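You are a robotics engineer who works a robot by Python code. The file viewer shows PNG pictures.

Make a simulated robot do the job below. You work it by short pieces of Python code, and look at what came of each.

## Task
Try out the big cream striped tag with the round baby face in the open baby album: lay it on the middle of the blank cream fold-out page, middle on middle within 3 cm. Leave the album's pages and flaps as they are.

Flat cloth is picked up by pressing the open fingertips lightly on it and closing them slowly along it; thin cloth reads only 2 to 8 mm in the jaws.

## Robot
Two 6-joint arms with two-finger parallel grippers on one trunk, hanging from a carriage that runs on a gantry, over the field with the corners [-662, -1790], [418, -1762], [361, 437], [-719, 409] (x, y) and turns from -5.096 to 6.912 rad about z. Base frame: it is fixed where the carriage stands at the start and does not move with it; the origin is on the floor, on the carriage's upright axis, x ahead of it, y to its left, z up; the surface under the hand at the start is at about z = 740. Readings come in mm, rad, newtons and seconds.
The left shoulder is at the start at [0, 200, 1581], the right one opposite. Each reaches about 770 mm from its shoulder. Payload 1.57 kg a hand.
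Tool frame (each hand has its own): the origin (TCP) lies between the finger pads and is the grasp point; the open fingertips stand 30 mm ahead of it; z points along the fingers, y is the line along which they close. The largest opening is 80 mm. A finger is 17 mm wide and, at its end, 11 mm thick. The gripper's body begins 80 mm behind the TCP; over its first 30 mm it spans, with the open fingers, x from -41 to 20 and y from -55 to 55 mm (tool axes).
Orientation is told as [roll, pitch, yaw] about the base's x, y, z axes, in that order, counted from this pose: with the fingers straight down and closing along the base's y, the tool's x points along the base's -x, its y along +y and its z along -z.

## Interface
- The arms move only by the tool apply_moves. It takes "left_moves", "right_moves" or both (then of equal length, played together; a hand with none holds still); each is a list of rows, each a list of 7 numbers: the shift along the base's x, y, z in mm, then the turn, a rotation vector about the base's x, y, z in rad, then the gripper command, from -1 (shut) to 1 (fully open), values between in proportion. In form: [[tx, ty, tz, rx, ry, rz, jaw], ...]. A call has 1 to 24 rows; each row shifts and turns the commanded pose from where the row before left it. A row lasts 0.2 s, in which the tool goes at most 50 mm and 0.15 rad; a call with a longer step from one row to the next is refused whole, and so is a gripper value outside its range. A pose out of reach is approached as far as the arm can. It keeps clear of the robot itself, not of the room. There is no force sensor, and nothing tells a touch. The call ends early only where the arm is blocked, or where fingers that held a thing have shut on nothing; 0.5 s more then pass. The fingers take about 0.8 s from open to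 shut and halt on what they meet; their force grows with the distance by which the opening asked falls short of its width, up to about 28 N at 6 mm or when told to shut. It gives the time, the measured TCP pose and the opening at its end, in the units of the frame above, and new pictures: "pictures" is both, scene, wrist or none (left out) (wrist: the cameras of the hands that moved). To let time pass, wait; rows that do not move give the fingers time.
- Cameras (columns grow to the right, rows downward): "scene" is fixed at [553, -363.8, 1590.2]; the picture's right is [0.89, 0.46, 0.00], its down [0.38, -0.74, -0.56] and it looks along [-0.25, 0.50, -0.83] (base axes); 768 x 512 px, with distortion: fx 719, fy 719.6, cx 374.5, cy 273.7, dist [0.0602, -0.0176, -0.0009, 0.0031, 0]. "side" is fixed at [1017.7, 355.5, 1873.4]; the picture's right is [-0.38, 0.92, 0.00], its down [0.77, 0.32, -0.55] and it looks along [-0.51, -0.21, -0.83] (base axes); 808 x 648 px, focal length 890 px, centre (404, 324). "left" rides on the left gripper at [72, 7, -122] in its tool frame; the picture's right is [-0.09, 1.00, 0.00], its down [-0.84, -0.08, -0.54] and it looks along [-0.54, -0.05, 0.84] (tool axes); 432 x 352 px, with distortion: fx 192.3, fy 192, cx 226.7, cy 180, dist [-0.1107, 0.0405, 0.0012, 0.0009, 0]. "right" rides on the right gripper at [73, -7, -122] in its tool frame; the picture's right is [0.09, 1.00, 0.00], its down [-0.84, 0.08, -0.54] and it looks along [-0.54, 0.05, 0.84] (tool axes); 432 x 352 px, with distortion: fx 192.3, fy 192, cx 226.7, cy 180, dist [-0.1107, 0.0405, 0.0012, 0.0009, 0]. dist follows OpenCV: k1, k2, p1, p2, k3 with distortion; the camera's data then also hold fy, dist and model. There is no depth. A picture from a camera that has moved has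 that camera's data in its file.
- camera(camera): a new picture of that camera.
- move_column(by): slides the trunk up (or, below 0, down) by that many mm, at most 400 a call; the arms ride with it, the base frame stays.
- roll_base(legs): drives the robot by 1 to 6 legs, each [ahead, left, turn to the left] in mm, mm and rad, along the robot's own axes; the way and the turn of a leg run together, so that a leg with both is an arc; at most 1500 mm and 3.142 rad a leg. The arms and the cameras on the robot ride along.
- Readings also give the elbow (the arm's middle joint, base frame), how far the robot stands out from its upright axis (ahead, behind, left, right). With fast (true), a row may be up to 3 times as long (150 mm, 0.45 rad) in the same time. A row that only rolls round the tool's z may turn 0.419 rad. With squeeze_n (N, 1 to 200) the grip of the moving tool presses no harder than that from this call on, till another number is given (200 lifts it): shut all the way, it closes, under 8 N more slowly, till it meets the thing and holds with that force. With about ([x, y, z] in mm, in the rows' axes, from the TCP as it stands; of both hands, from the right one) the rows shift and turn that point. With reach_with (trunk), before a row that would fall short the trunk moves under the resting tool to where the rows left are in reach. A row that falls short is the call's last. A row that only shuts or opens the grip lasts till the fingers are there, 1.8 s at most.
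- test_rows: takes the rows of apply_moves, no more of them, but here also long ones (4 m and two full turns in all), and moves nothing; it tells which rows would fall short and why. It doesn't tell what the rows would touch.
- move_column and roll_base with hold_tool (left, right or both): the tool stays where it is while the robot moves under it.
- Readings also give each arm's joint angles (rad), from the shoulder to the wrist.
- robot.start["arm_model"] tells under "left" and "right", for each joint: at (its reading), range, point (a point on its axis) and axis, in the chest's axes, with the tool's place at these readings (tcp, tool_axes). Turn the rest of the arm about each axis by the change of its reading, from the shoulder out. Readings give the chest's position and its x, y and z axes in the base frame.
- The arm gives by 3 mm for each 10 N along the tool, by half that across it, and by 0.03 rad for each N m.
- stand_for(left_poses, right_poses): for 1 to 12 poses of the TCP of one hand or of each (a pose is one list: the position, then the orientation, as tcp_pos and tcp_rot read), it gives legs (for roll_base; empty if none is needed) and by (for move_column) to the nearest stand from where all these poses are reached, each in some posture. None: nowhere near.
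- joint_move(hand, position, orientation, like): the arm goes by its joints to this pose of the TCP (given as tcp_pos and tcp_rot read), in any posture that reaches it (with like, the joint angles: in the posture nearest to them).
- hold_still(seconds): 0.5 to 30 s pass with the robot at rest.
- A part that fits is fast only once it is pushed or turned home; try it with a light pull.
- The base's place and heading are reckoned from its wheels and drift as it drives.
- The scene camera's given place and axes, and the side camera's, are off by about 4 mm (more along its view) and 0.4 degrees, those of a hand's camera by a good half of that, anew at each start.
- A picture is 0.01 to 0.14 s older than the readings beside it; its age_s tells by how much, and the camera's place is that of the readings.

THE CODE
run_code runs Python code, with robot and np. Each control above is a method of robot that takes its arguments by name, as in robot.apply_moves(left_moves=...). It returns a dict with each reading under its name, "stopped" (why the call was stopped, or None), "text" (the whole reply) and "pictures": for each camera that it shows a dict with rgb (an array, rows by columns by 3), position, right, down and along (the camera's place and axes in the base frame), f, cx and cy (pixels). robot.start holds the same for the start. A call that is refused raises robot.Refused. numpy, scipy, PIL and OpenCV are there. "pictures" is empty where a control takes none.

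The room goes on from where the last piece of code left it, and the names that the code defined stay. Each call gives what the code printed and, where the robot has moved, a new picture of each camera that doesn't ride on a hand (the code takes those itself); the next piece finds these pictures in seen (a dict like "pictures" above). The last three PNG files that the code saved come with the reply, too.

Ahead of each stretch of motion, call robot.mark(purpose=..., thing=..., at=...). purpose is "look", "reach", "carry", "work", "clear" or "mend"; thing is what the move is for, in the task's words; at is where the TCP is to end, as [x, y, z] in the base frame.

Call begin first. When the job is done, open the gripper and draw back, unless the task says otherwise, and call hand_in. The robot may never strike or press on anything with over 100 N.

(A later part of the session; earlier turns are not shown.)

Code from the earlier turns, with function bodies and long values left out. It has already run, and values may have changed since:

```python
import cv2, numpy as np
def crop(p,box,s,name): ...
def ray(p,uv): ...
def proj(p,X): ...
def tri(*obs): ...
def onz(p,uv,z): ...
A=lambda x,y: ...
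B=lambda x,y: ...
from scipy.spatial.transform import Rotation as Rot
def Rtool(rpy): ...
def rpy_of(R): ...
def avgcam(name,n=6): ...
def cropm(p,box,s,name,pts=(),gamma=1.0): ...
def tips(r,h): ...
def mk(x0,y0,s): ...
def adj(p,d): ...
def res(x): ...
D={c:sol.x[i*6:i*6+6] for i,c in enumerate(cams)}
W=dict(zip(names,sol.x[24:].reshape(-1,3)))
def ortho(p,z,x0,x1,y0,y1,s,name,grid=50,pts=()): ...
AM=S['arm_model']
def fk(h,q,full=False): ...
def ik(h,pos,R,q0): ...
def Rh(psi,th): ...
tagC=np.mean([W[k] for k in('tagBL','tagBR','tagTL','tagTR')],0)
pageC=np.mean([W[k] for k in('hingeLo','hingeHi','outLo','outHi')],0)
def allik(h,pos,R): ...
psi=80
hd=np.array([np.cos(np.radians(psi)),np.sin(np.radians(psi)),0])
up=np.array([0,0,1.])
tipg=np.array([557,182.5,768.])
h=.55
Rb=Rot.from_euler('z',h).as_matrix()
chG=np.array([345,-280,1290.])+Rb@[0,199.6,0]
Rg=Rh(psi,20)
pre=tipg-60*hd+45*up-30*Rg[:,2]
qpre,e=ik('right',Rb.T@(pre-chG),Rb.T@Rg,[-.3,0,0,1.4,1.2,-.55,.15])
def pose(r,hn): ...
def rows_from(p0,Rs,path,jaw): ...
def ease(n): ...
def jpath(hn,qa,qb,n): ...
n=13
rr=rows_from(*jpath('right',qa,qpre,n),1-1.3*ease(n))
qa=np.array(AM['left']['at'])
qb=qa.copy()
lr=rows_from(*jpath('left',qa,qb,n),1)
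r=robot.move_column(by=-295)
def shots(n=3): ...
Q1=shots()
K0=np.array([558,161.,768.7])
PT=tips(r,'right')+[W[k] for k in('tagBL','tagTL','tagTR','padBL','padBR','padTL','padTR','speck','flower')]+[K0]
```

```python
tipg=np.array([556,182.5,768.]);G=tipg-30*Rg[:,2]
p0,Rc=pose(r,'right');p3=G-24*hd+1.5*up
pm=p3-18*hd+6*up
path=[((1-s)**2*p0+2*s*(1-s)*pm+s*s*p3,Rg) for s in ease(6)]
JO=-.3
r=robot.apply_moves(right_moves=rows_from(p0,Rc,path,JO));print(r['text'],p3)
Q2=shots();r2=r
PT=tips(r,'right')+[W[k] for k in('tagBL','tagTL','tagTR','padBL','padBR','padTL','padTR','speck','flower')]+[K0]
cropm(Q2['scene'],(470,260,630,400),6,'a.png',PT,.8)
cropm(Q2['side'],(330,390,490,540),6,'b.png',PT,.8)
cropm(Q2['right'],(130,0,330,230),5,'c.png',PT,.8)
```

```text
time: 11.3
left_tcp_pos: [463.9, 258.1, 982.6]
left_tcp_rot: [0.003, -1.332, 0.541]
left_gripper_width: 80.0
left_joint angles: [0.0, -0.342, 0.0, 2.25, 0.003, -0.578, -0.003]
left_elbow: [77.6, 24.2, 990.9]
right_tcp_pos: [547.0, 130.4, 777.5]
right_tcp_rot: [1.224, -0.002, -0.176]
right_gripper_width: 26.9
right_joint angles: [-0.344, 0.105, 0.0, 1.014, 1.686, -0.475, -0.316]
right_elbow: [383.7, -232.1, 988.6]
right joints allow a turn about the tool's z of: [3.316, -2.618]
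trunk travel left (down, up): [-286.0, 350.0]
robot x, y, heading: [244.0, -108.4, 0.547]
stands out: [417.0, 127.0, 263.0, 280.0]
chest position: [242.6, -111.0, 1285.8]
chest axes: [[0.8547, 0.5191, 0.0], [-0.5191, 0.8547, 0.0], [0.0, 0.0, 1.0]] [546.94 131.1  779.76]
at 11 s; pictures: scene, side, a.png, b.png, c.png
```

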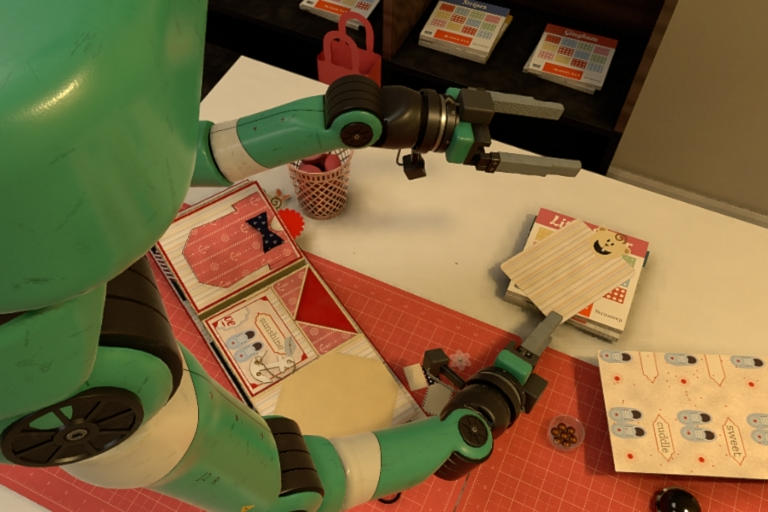

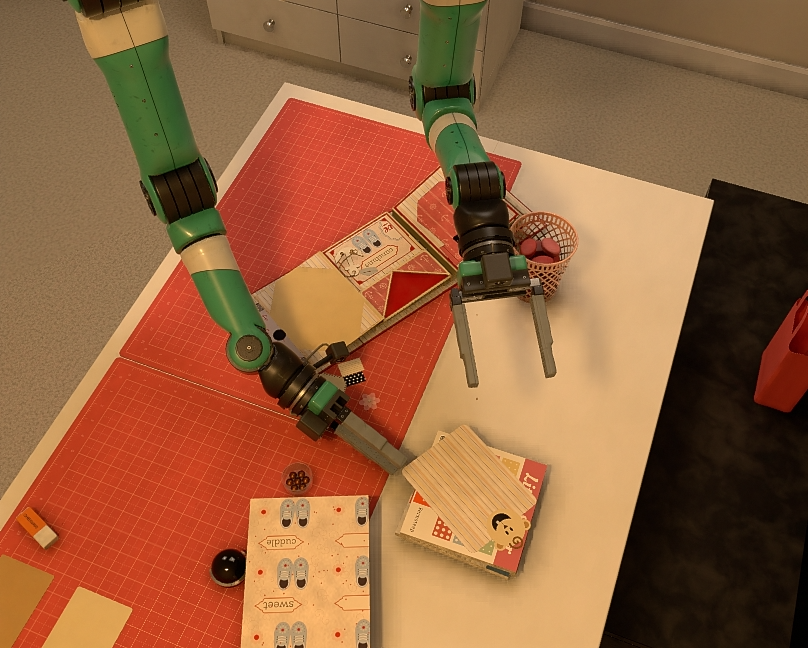

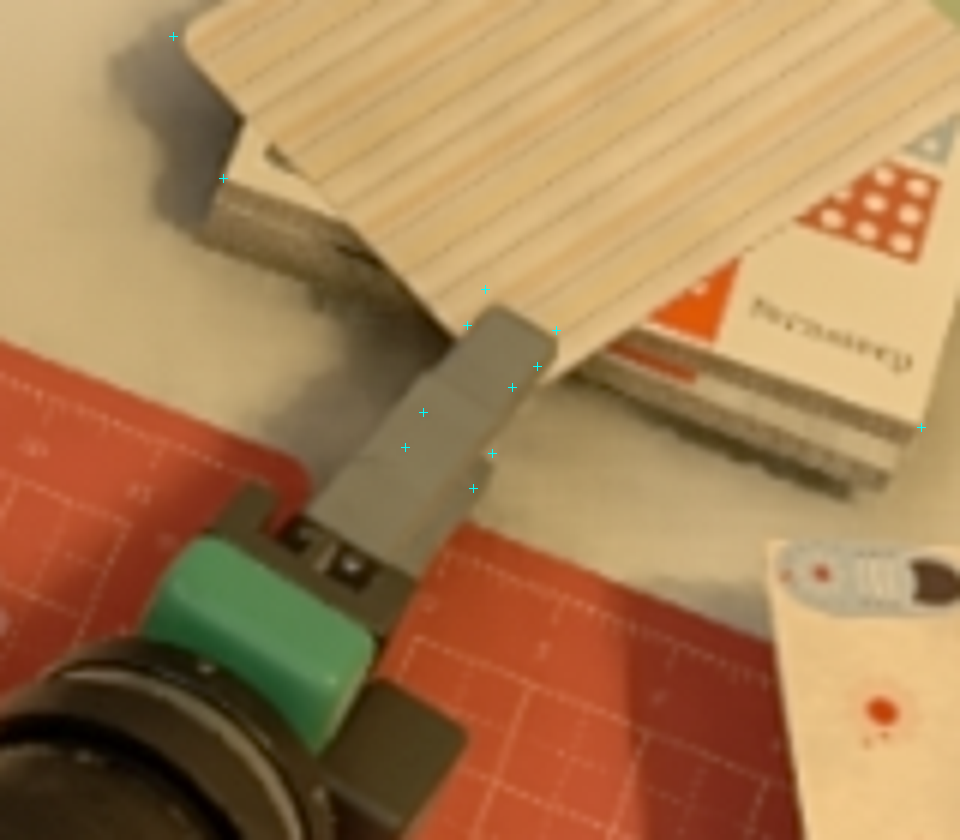

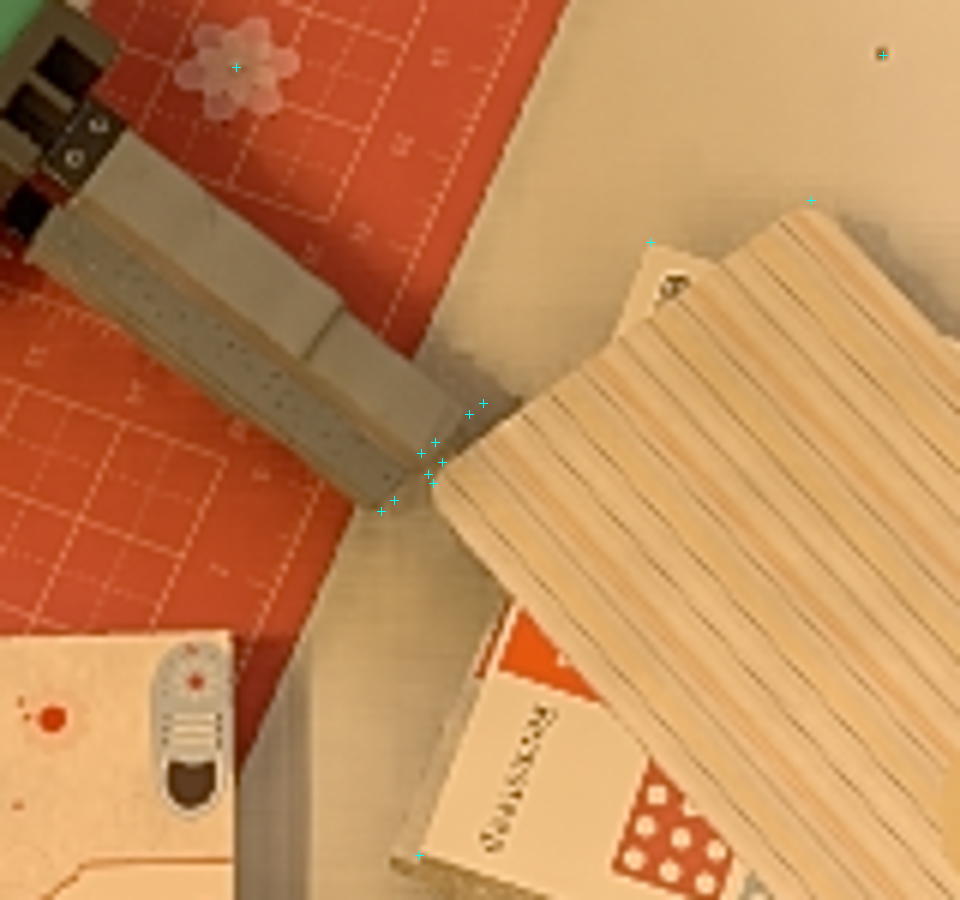

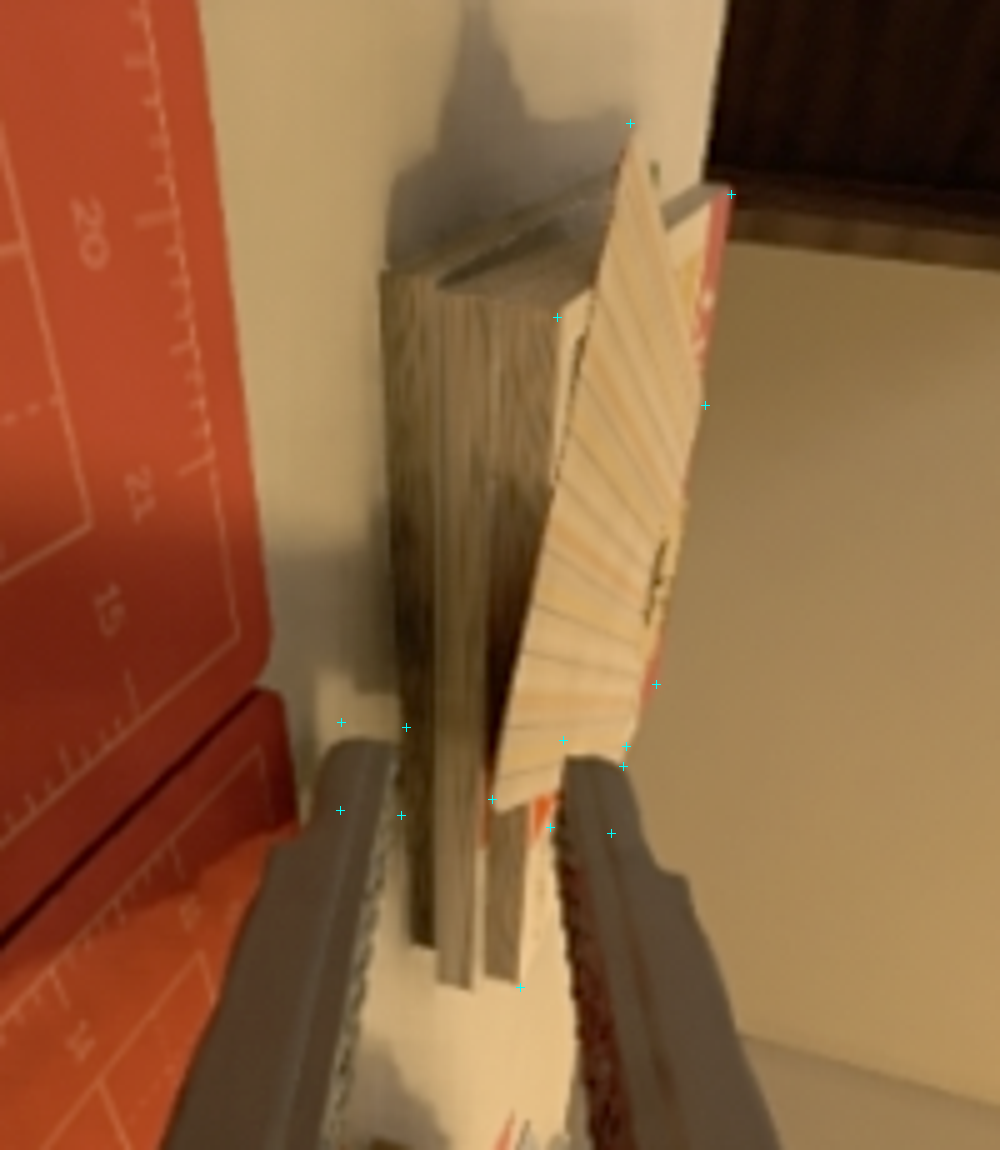

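```python
p0,Rc=pose(r,'right')
path=[(p0+(24.5*hd+.8*up)*s,Rc) for s in ease(4)]
r=robot.apply_moves(right_moves=rows_from(p0,Rc,path,JO));print(r['text'])
Q3=shots();r3=r
def view(Qx,r):
    PT=tips(r,'right')+[W[k] for k in('tagBL','tagTL','tagTR','padBL','padBR','padTL','padTR','speck','flower')]+[K0]
    cropm(Qx['scene'],(470,190,670,400),5,'a.png',PT,.8)
    cropm(Qx['side'],(340,390,560,600),5,'b.png',PT,.8)
    cropm(Qx['right'],(130,0,330,230),5,'c.png',PT,.8)
view(Q3,r)
```

```text
time: 12.7
left_tcp_pos: [463.8, 258.0, 982.5]
left_tcp_rot: [0.003, -1.332, 0.541]
left_gripper_width: 80.0
left_joint angles: [0.0, -0.342, 0.0, 2.25, 0.003, -0.578, -0.003]
left_elbow: [77.6, 24.2, 990.9]
right_tcp_pos: [552.1, 153.9, 777.1]
right_tcp_rot: [1.224, -0.002, -0.176]
right_gripper_width: 26.9
right_joint angles: [-0.384, 0.195, 0.0, 0.888, 1.782, -0.445, -0.405]
right_elbow: [398.7, -204.6, 994.0]
right joints allow a turn about the tool's z of: [3.316, -2.618]
trunk travel left (down, up): [-286.0, 350.0]
robot x, y, heading: [243.9, -108.4, 0.547]
stands out: [433.0, 127.0, 263.0, 282.0]
chest position: [242.5, -111.0, 1285.8]
chest axes: [[0.8547, 0.5191, 0.0], [-0.5191, 0.8547, 0.0], [0.0, 0.0, 1.0]]
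at 13 s; pictures: scene, side, a.png, b.png, c.png
```

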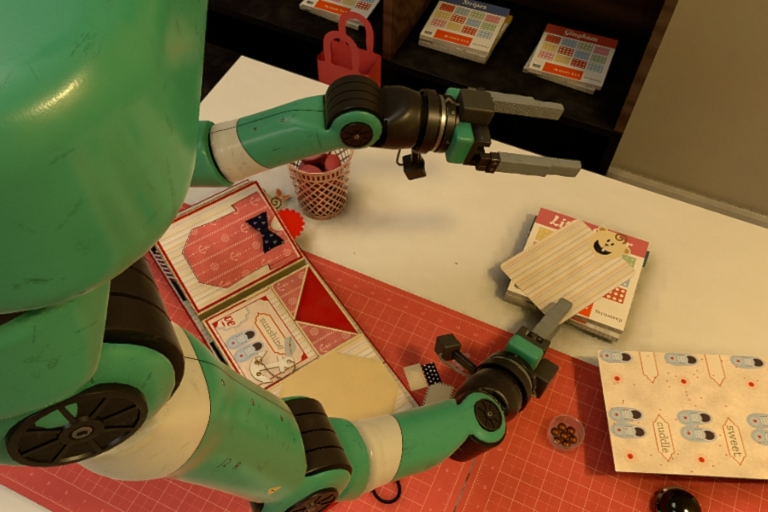

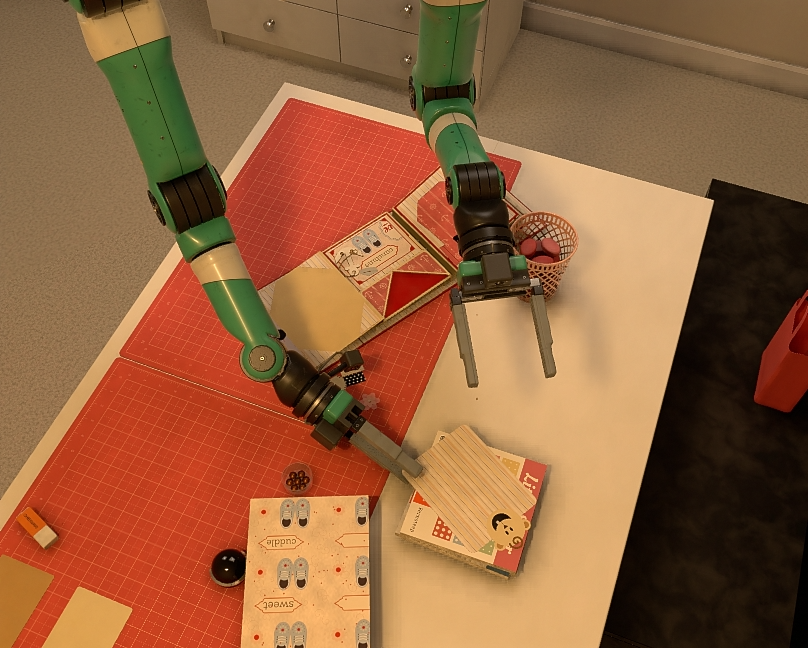

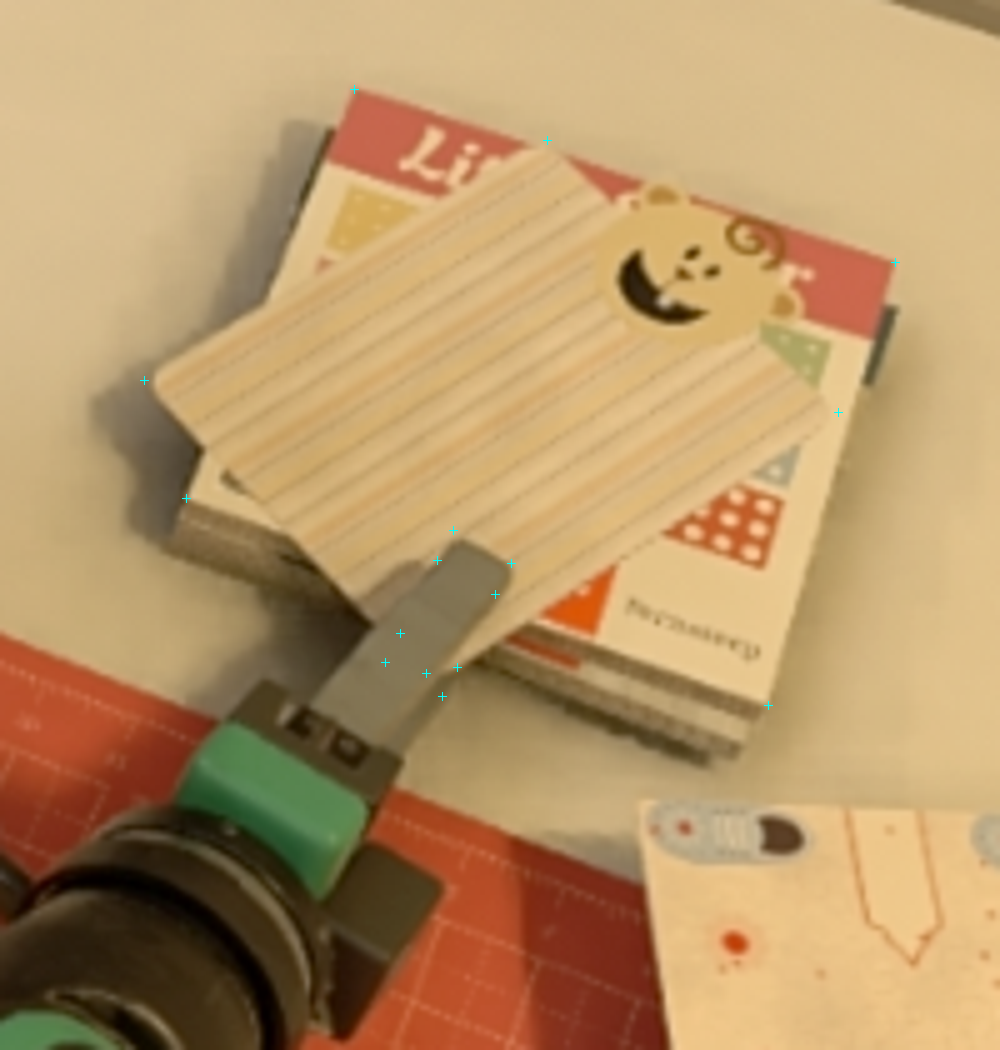

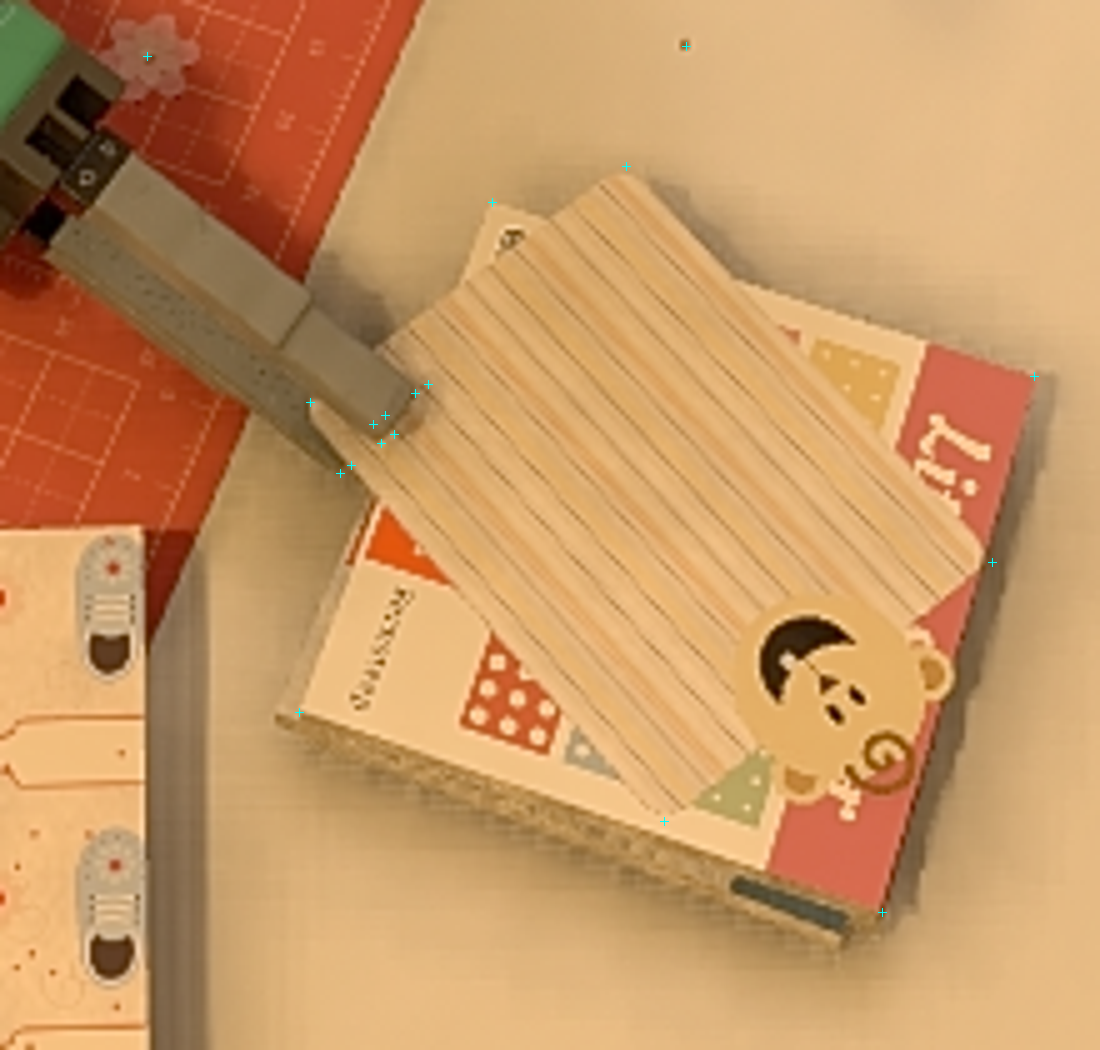

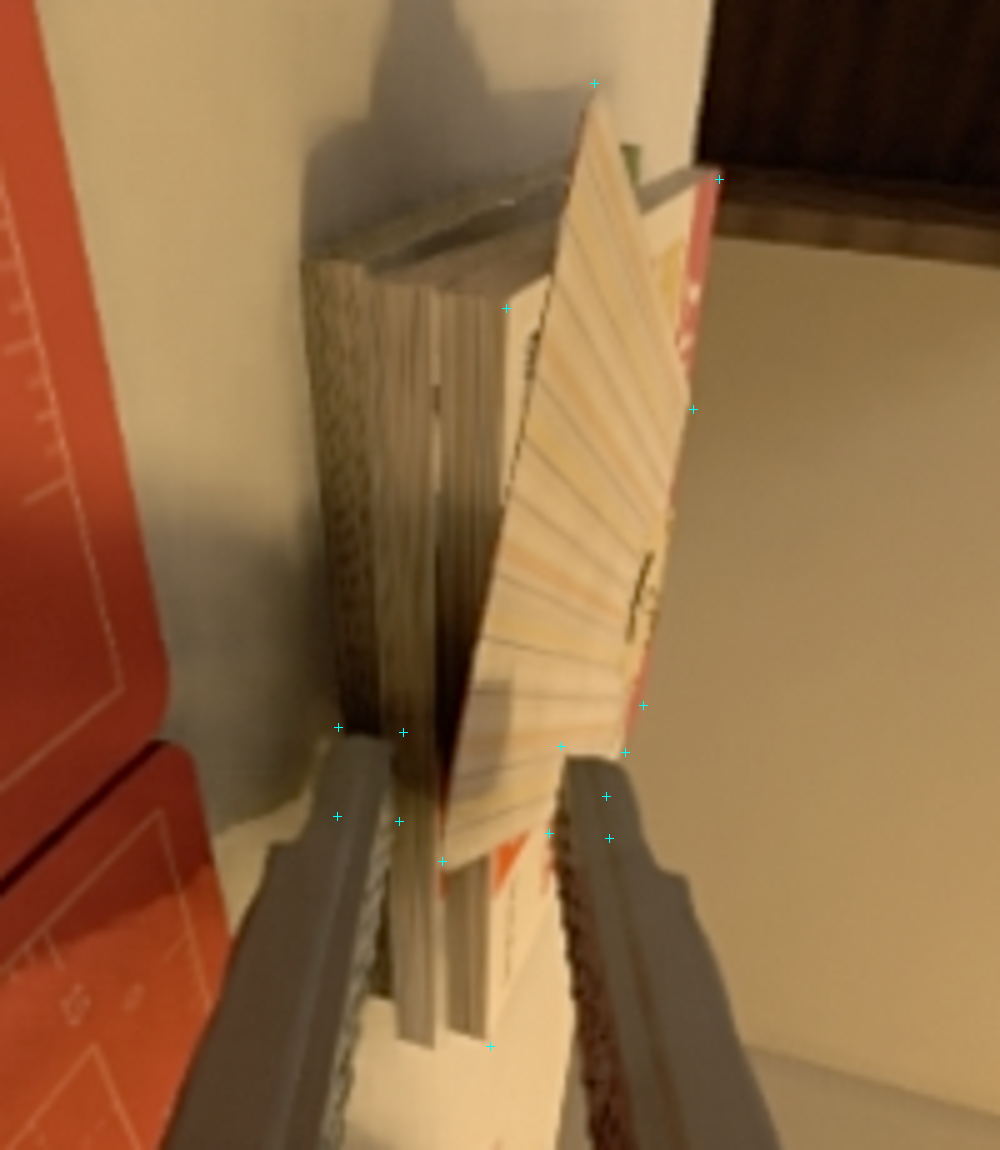

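```python
r=robot.apply_moves(right_moves=[[0,0,0,0,0,0,-1]],squeeze_n=15);print(r['stopped'],r['right_gripper_width'],r['right_tcp_pos'])
Q4=shots(1);cropm(Q4['right'],(130,0,330,230),4,'c.png',(),.8)
if r['stopped'] is None:
    p0,Rc=pose(r,'right')
    robot.mark(purpose='carry',thing='big cream striped tag with the round baby face',at=[357.,-164.,782.])
    path=[]
    for s in ease(8):
        dz=86*s;ph=np.arcsin(min(dz,62)/183)
        path.append((p0+183*(1-np.cos(ph))*hd+dz*up,Rc))
    r=robot.apply_moves(right_moves=rows_from(p0,Rc,path,-1));print(r['text'])
    Q5=shots();r5=r
    cropm(Q5['right'],(100,0,330,230),4,'a.png',(),.8);cropm(Q5['side'],(340,370,560,600),4,'b.png',tips(r,'right'),.8)
```

```text
None 5.9 [552.0, 154.4, 781.9]
time: 16.3
left_tcp_pos: [463.9, 258.1, 982.5]
left_tcp_rot: [0.001, -1.332, 0.541]
left_gripper_width: 80.0
left_joint angles: [0.0, -0.342, 0.0, 2.25, 0.003, -0.578, -0.003]
left_elbow: [77.6, 24.2, 990.9]
right_tcp_pos: [555.5, 162.8, 863.9]
right_tcp_rot: [1.219, 0.001, -0.177]
right_gripper_width: 0.5
right_joint angles: [-0.398, 0.091, 0.0, 1.429, 0.935, -0.532, 0.543]
right_elbow: [381.7, -232.8, 986.8]
right joints allow a turn about the tool's z of: [2.443, -3.491]
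trunk travel left (down, up): [-286.0, 350.0]
robot x, y, heading: [244.0, -108.4, 0.547]
stands out: [437.0, 127.0, 263.0, 282.0]
chest position: [242.5, -111.0, 1285.8]
chest axes: [[0.8547, 0.5191, 0.0], [-0.5191, 0.8547, 0.0], [0.0, 0.0, 1.0]]
at 16 s; pictures: scene, side, c.png, a.png, b.png
```

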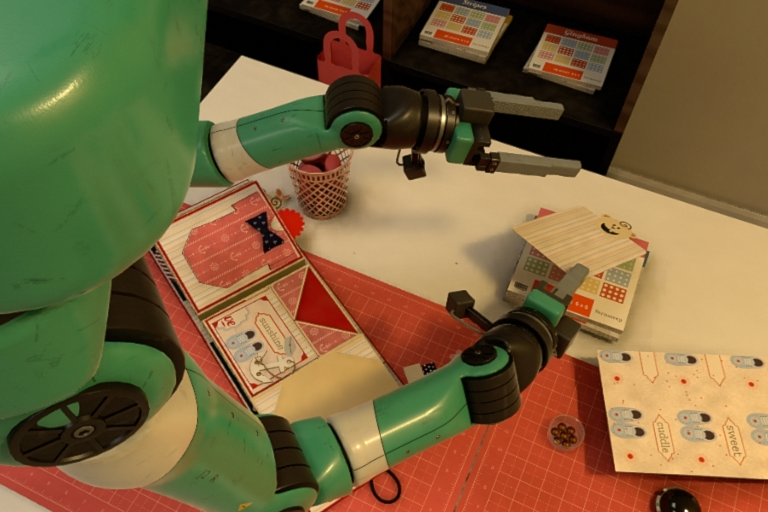

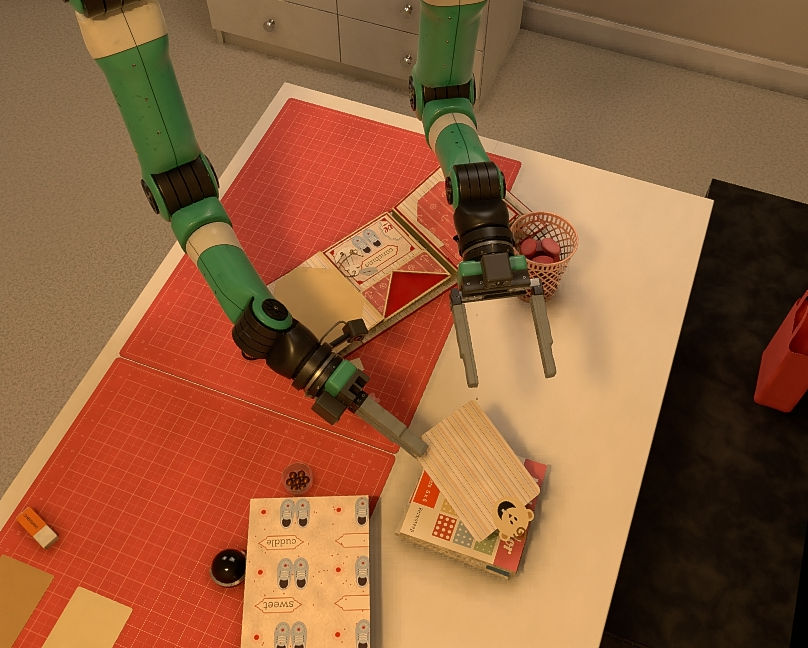

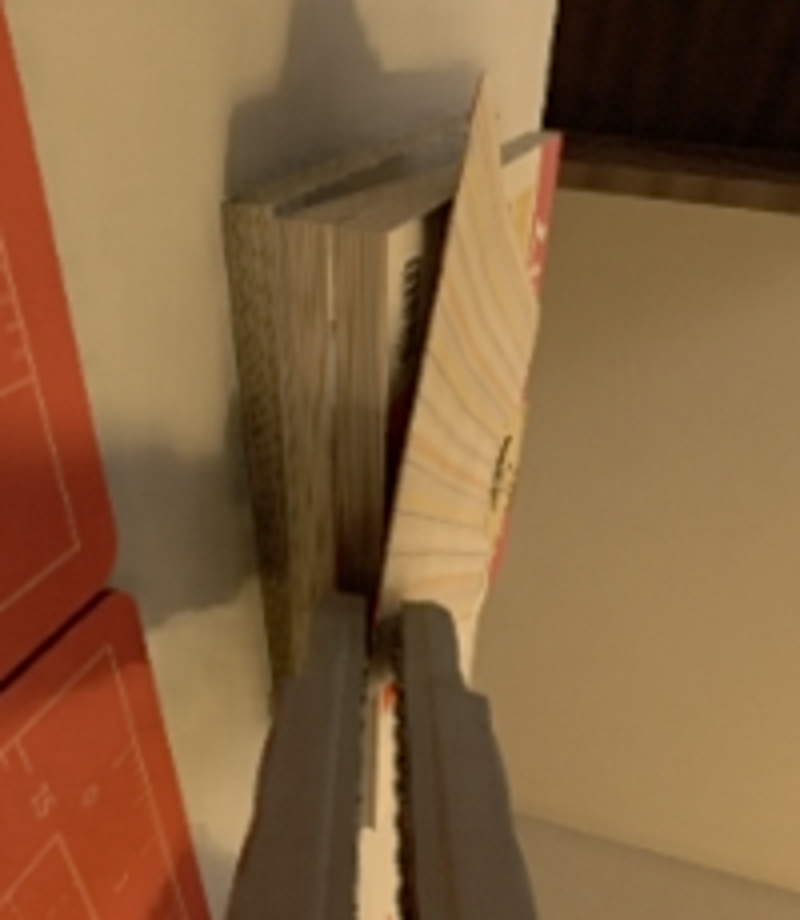

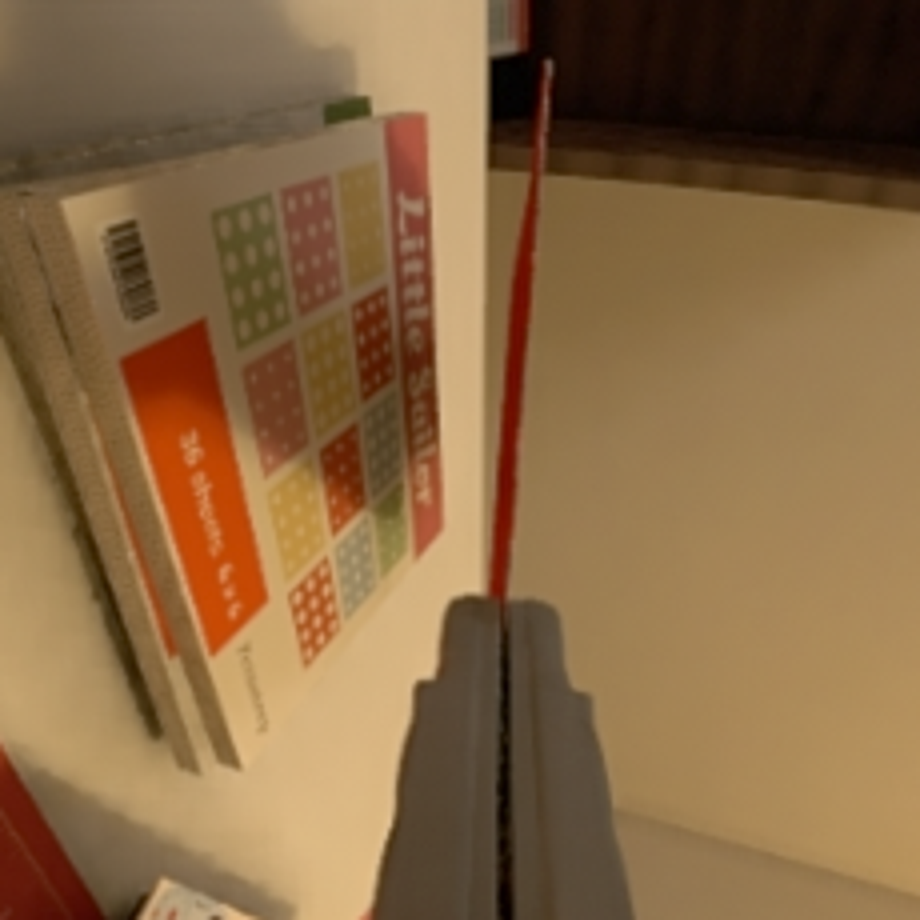

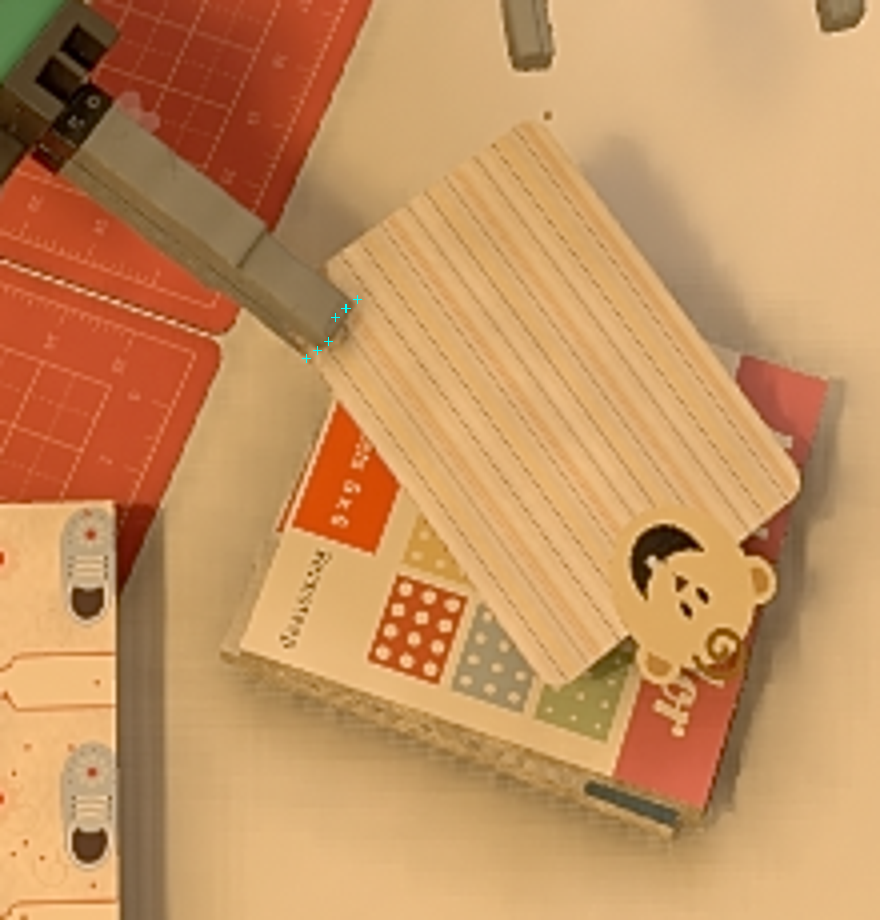

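```python
p5,R5=pose(r5,'right')
# tag model, flat, relative to its near corner
TM={k:W[k]*[1,1,0]-K0*[1,1,0] for k in('tagBL','tagBR','tagTL','tagTR','nose')};TM['mid']=(tagC-K0)*[1,1,0];TM['K']=np.zeros(3);TM['top']=np.array([586,344,0])-K0*[1,1,0]
Rflat=Rh(psi,0)
loc={k:Rflat.T@v+np.array([-5,0,9.]) for k,v in TM.items()}
PT=[p5+R5@v for v in loc.values()]
for k,x in zip(loc,PT):print(k,x)
cropm(Q5['scene'],(490,180,670,320),6,'a.png',PT,.9);cropm(Q5['side'],(390,380,560,560),6,'b.png',PT,.9)
```

```text
tagBL [462.63 222.   848.61]
tagBR [563.41 168.28 861.4 ]
tagTL [533.87 342.88 800.28]
tagTR [633.01 289.31 813.13]
nose [582.31 314.82 807.24]
mid [548.23 255.62 830.86]
K [561.91 170.24 860.79]
top [588.3  342.02 797.02]
at 16 s; pictures: a.png, b.png
```

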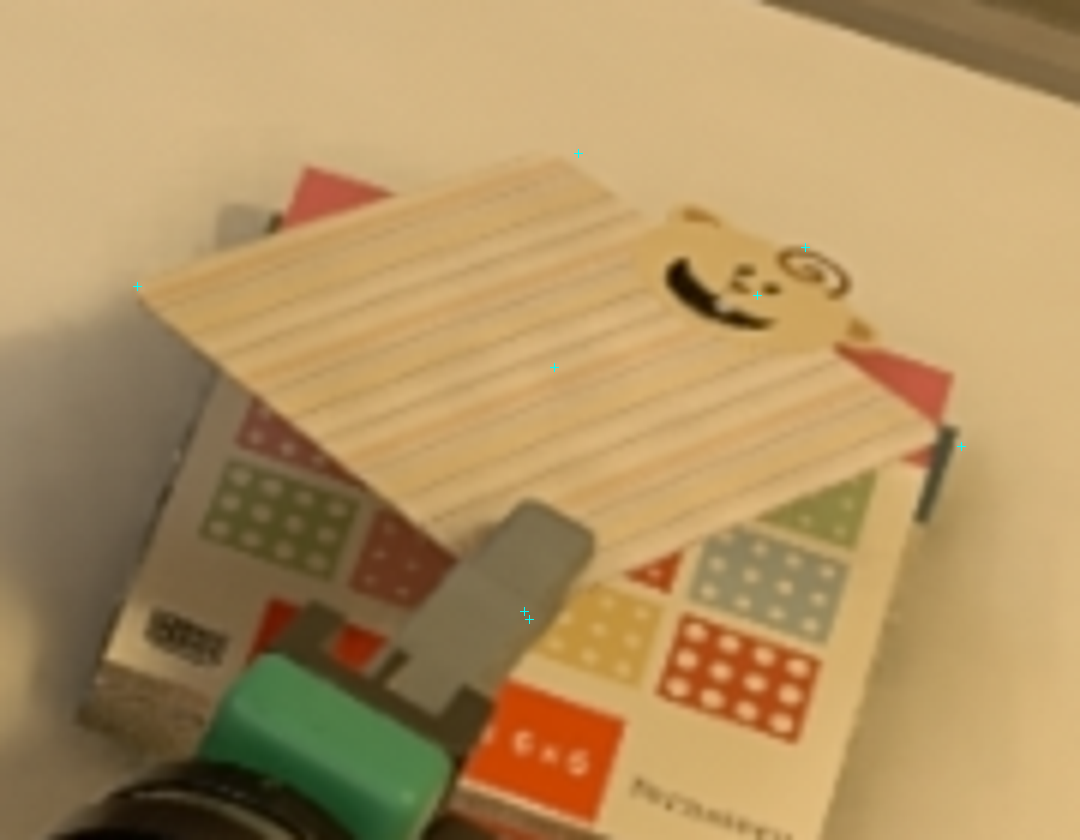

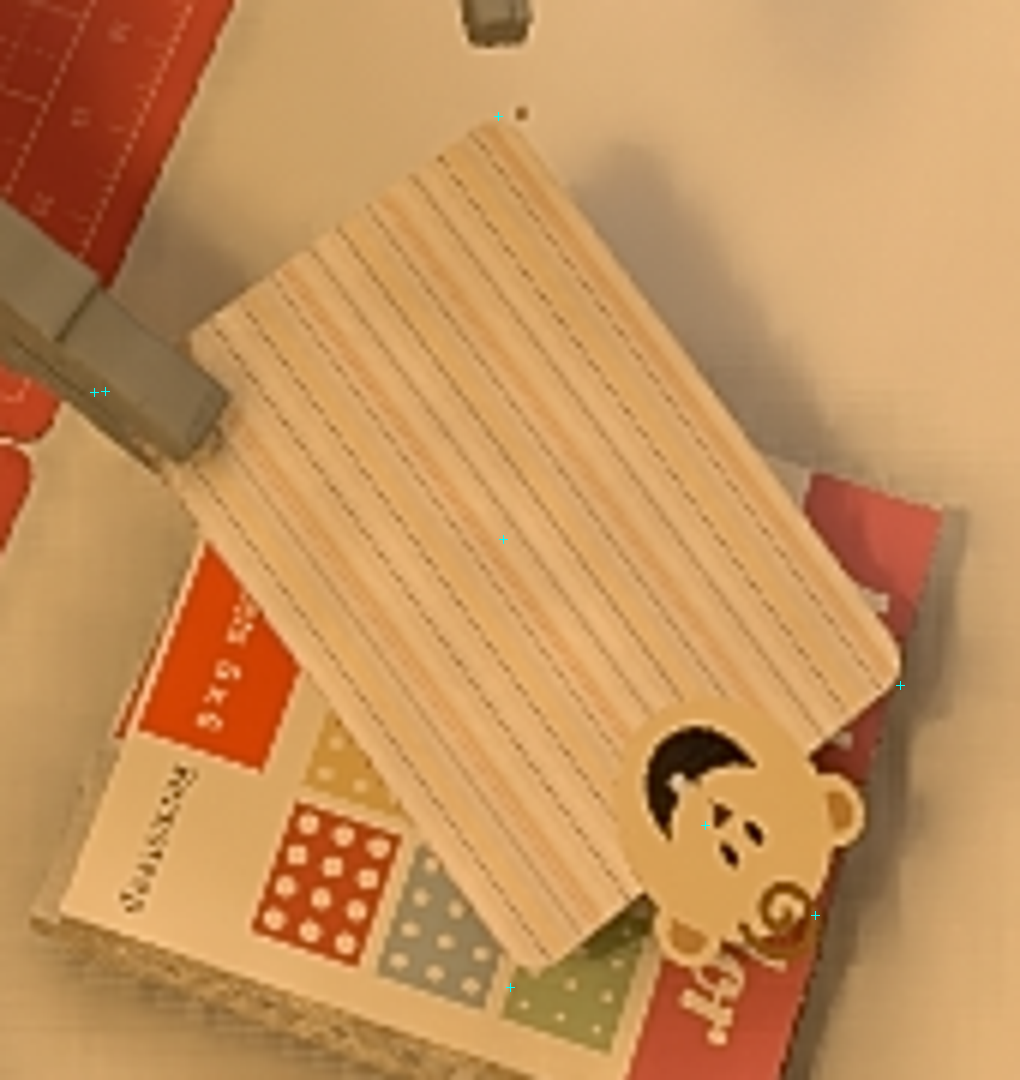

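```python
a6=mk(490,180,6);b6=mk(390,380,6)
ob={'tagBL':((133,292),(503,112)),'tagTL':((556,149),(910,668)),'tagTR':((945,432),(536,975)),'nose':((738,288),(721,816))}
Xs={k:tri((Q5['scene'],a6(*a)),(Q5['side'],b6(*b)))[0] for k,(a,b) in ob.items()};print(Xs)
def fit_tag(Xs):
    ks=list(Xs);M=np.array([TM[k] for k in ks]);X=np.array([Xs[k] for k in ks])
    Rr_,e=Rot.align_vectors(X-X.mean(0),M-M.mean(0));t=X.mean(0)-Rr_.apply(M.mean(0))
    return {k:Rr_.apply(v)+t for k,v in TM.items()},Rr_,e
F5,Rt5,e=fit_tag(Xs);loc={k:R5.T@(v-p5) for k,v in F5.items()};print(loc,e)
u=np.array([np.cos(np.radians(61)),np.sin(np.radians(61)),0])
midT=pageC-3*u
mid_flat=F5['mid']-5*hd
dl=(midT-mid_flat)*[1,1,0];hh=r['robot x, y, heading'][2]
v=Rot.from_euler('z',-hh).apply(dl);print(dl,v)
r=robot.roll_base(legs=[[float(v[0]),float(v[1]),0]]);print(r['text'])
Q6=shots();r6=r;p6,R6=pose(r,'right')
PT=[p6+R6@v for v in loc.values()]+[W[k] for k in('hingeLo','hingeHi','outLo','outHi','dot','coverA','coverB','redApex','redB','frameC')]
cropm(Q6['scene'],(230,290,480,512),4,'a.png',PT,.9);cropm(Q6['side'],(200,200,420,420),5,'b.png',PT,.9);cropm(Q6['right'],(0,0,330,260),3,'c.png',PT,.9)
```

```text
{'tagBL': array([461.28, 222.24, 846.75]), 'tagTL': array([528.62, 343.59, 798.39]), 'tagTR': array([628.56, 293.14, 811.46]), 'nose': array([578.01, 317.2 , 804.53])}
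{'tagBL': array([103.72,  -1.76,  44.56]), 'tagBR': array([-5.8 , -0.42,  9.77]), 'tagTL': array([ 58.2 ,  -2.13, 185.81]), 'tagTR': array([-49.67,  -0.8 , 150.82]), 'nose': array([  5.11,  -1.46, 166.75]), 'mid': array([26.61, -1.28, 97.74]), 'K': array([-3.93, -0.45, 11.49]), 'top': array([  4.71,  -1.63, 196.41])} 1.4577837778050156
[-193.59 -318.99   -0.  ] [-331.26 -171.76    0.  ]
time: 18.9
left_tcp_pos: [273.0, -53.2, 982.9]
left_tcp_rot: [0.004, -1.331, 0.541]
left_gripper_width: 80.0
left_joint angles: [0.0, -0.342, 0.0, 2.25, 0.003, -0.576, -0.003]
left_elbow: [-113.4, -287.6, 988.7]
right_tcp_pos: [364.1, -145.5, 864.5]
right_tcp_rot: [1.219, 0.001, -0.179]
right_gripper_width: 0.5
right_joint angles: [-0.4, 0.089, 0.0, 1.429, 0.937, -0.531, 0.541]
right_elbow: [189.1, -544.6, 989.7]
trunk travel left (down, up): [-285.0, 351.0]
robot x, y, heading: [48.6, -421.8, 0.541]
stands out: [437.0, 127.0, 263.0, 282.0]
chest position: [52.0, -420.2, 1286.5]
chest axes: [[0.8559, 0.5171, -0.0001], [-0.5171, 0.8559, -0.0001], [0.0001, 0.0001, 1.0]]
at 19 s; pictures: scene, side, a.png, b.png, c.png
```

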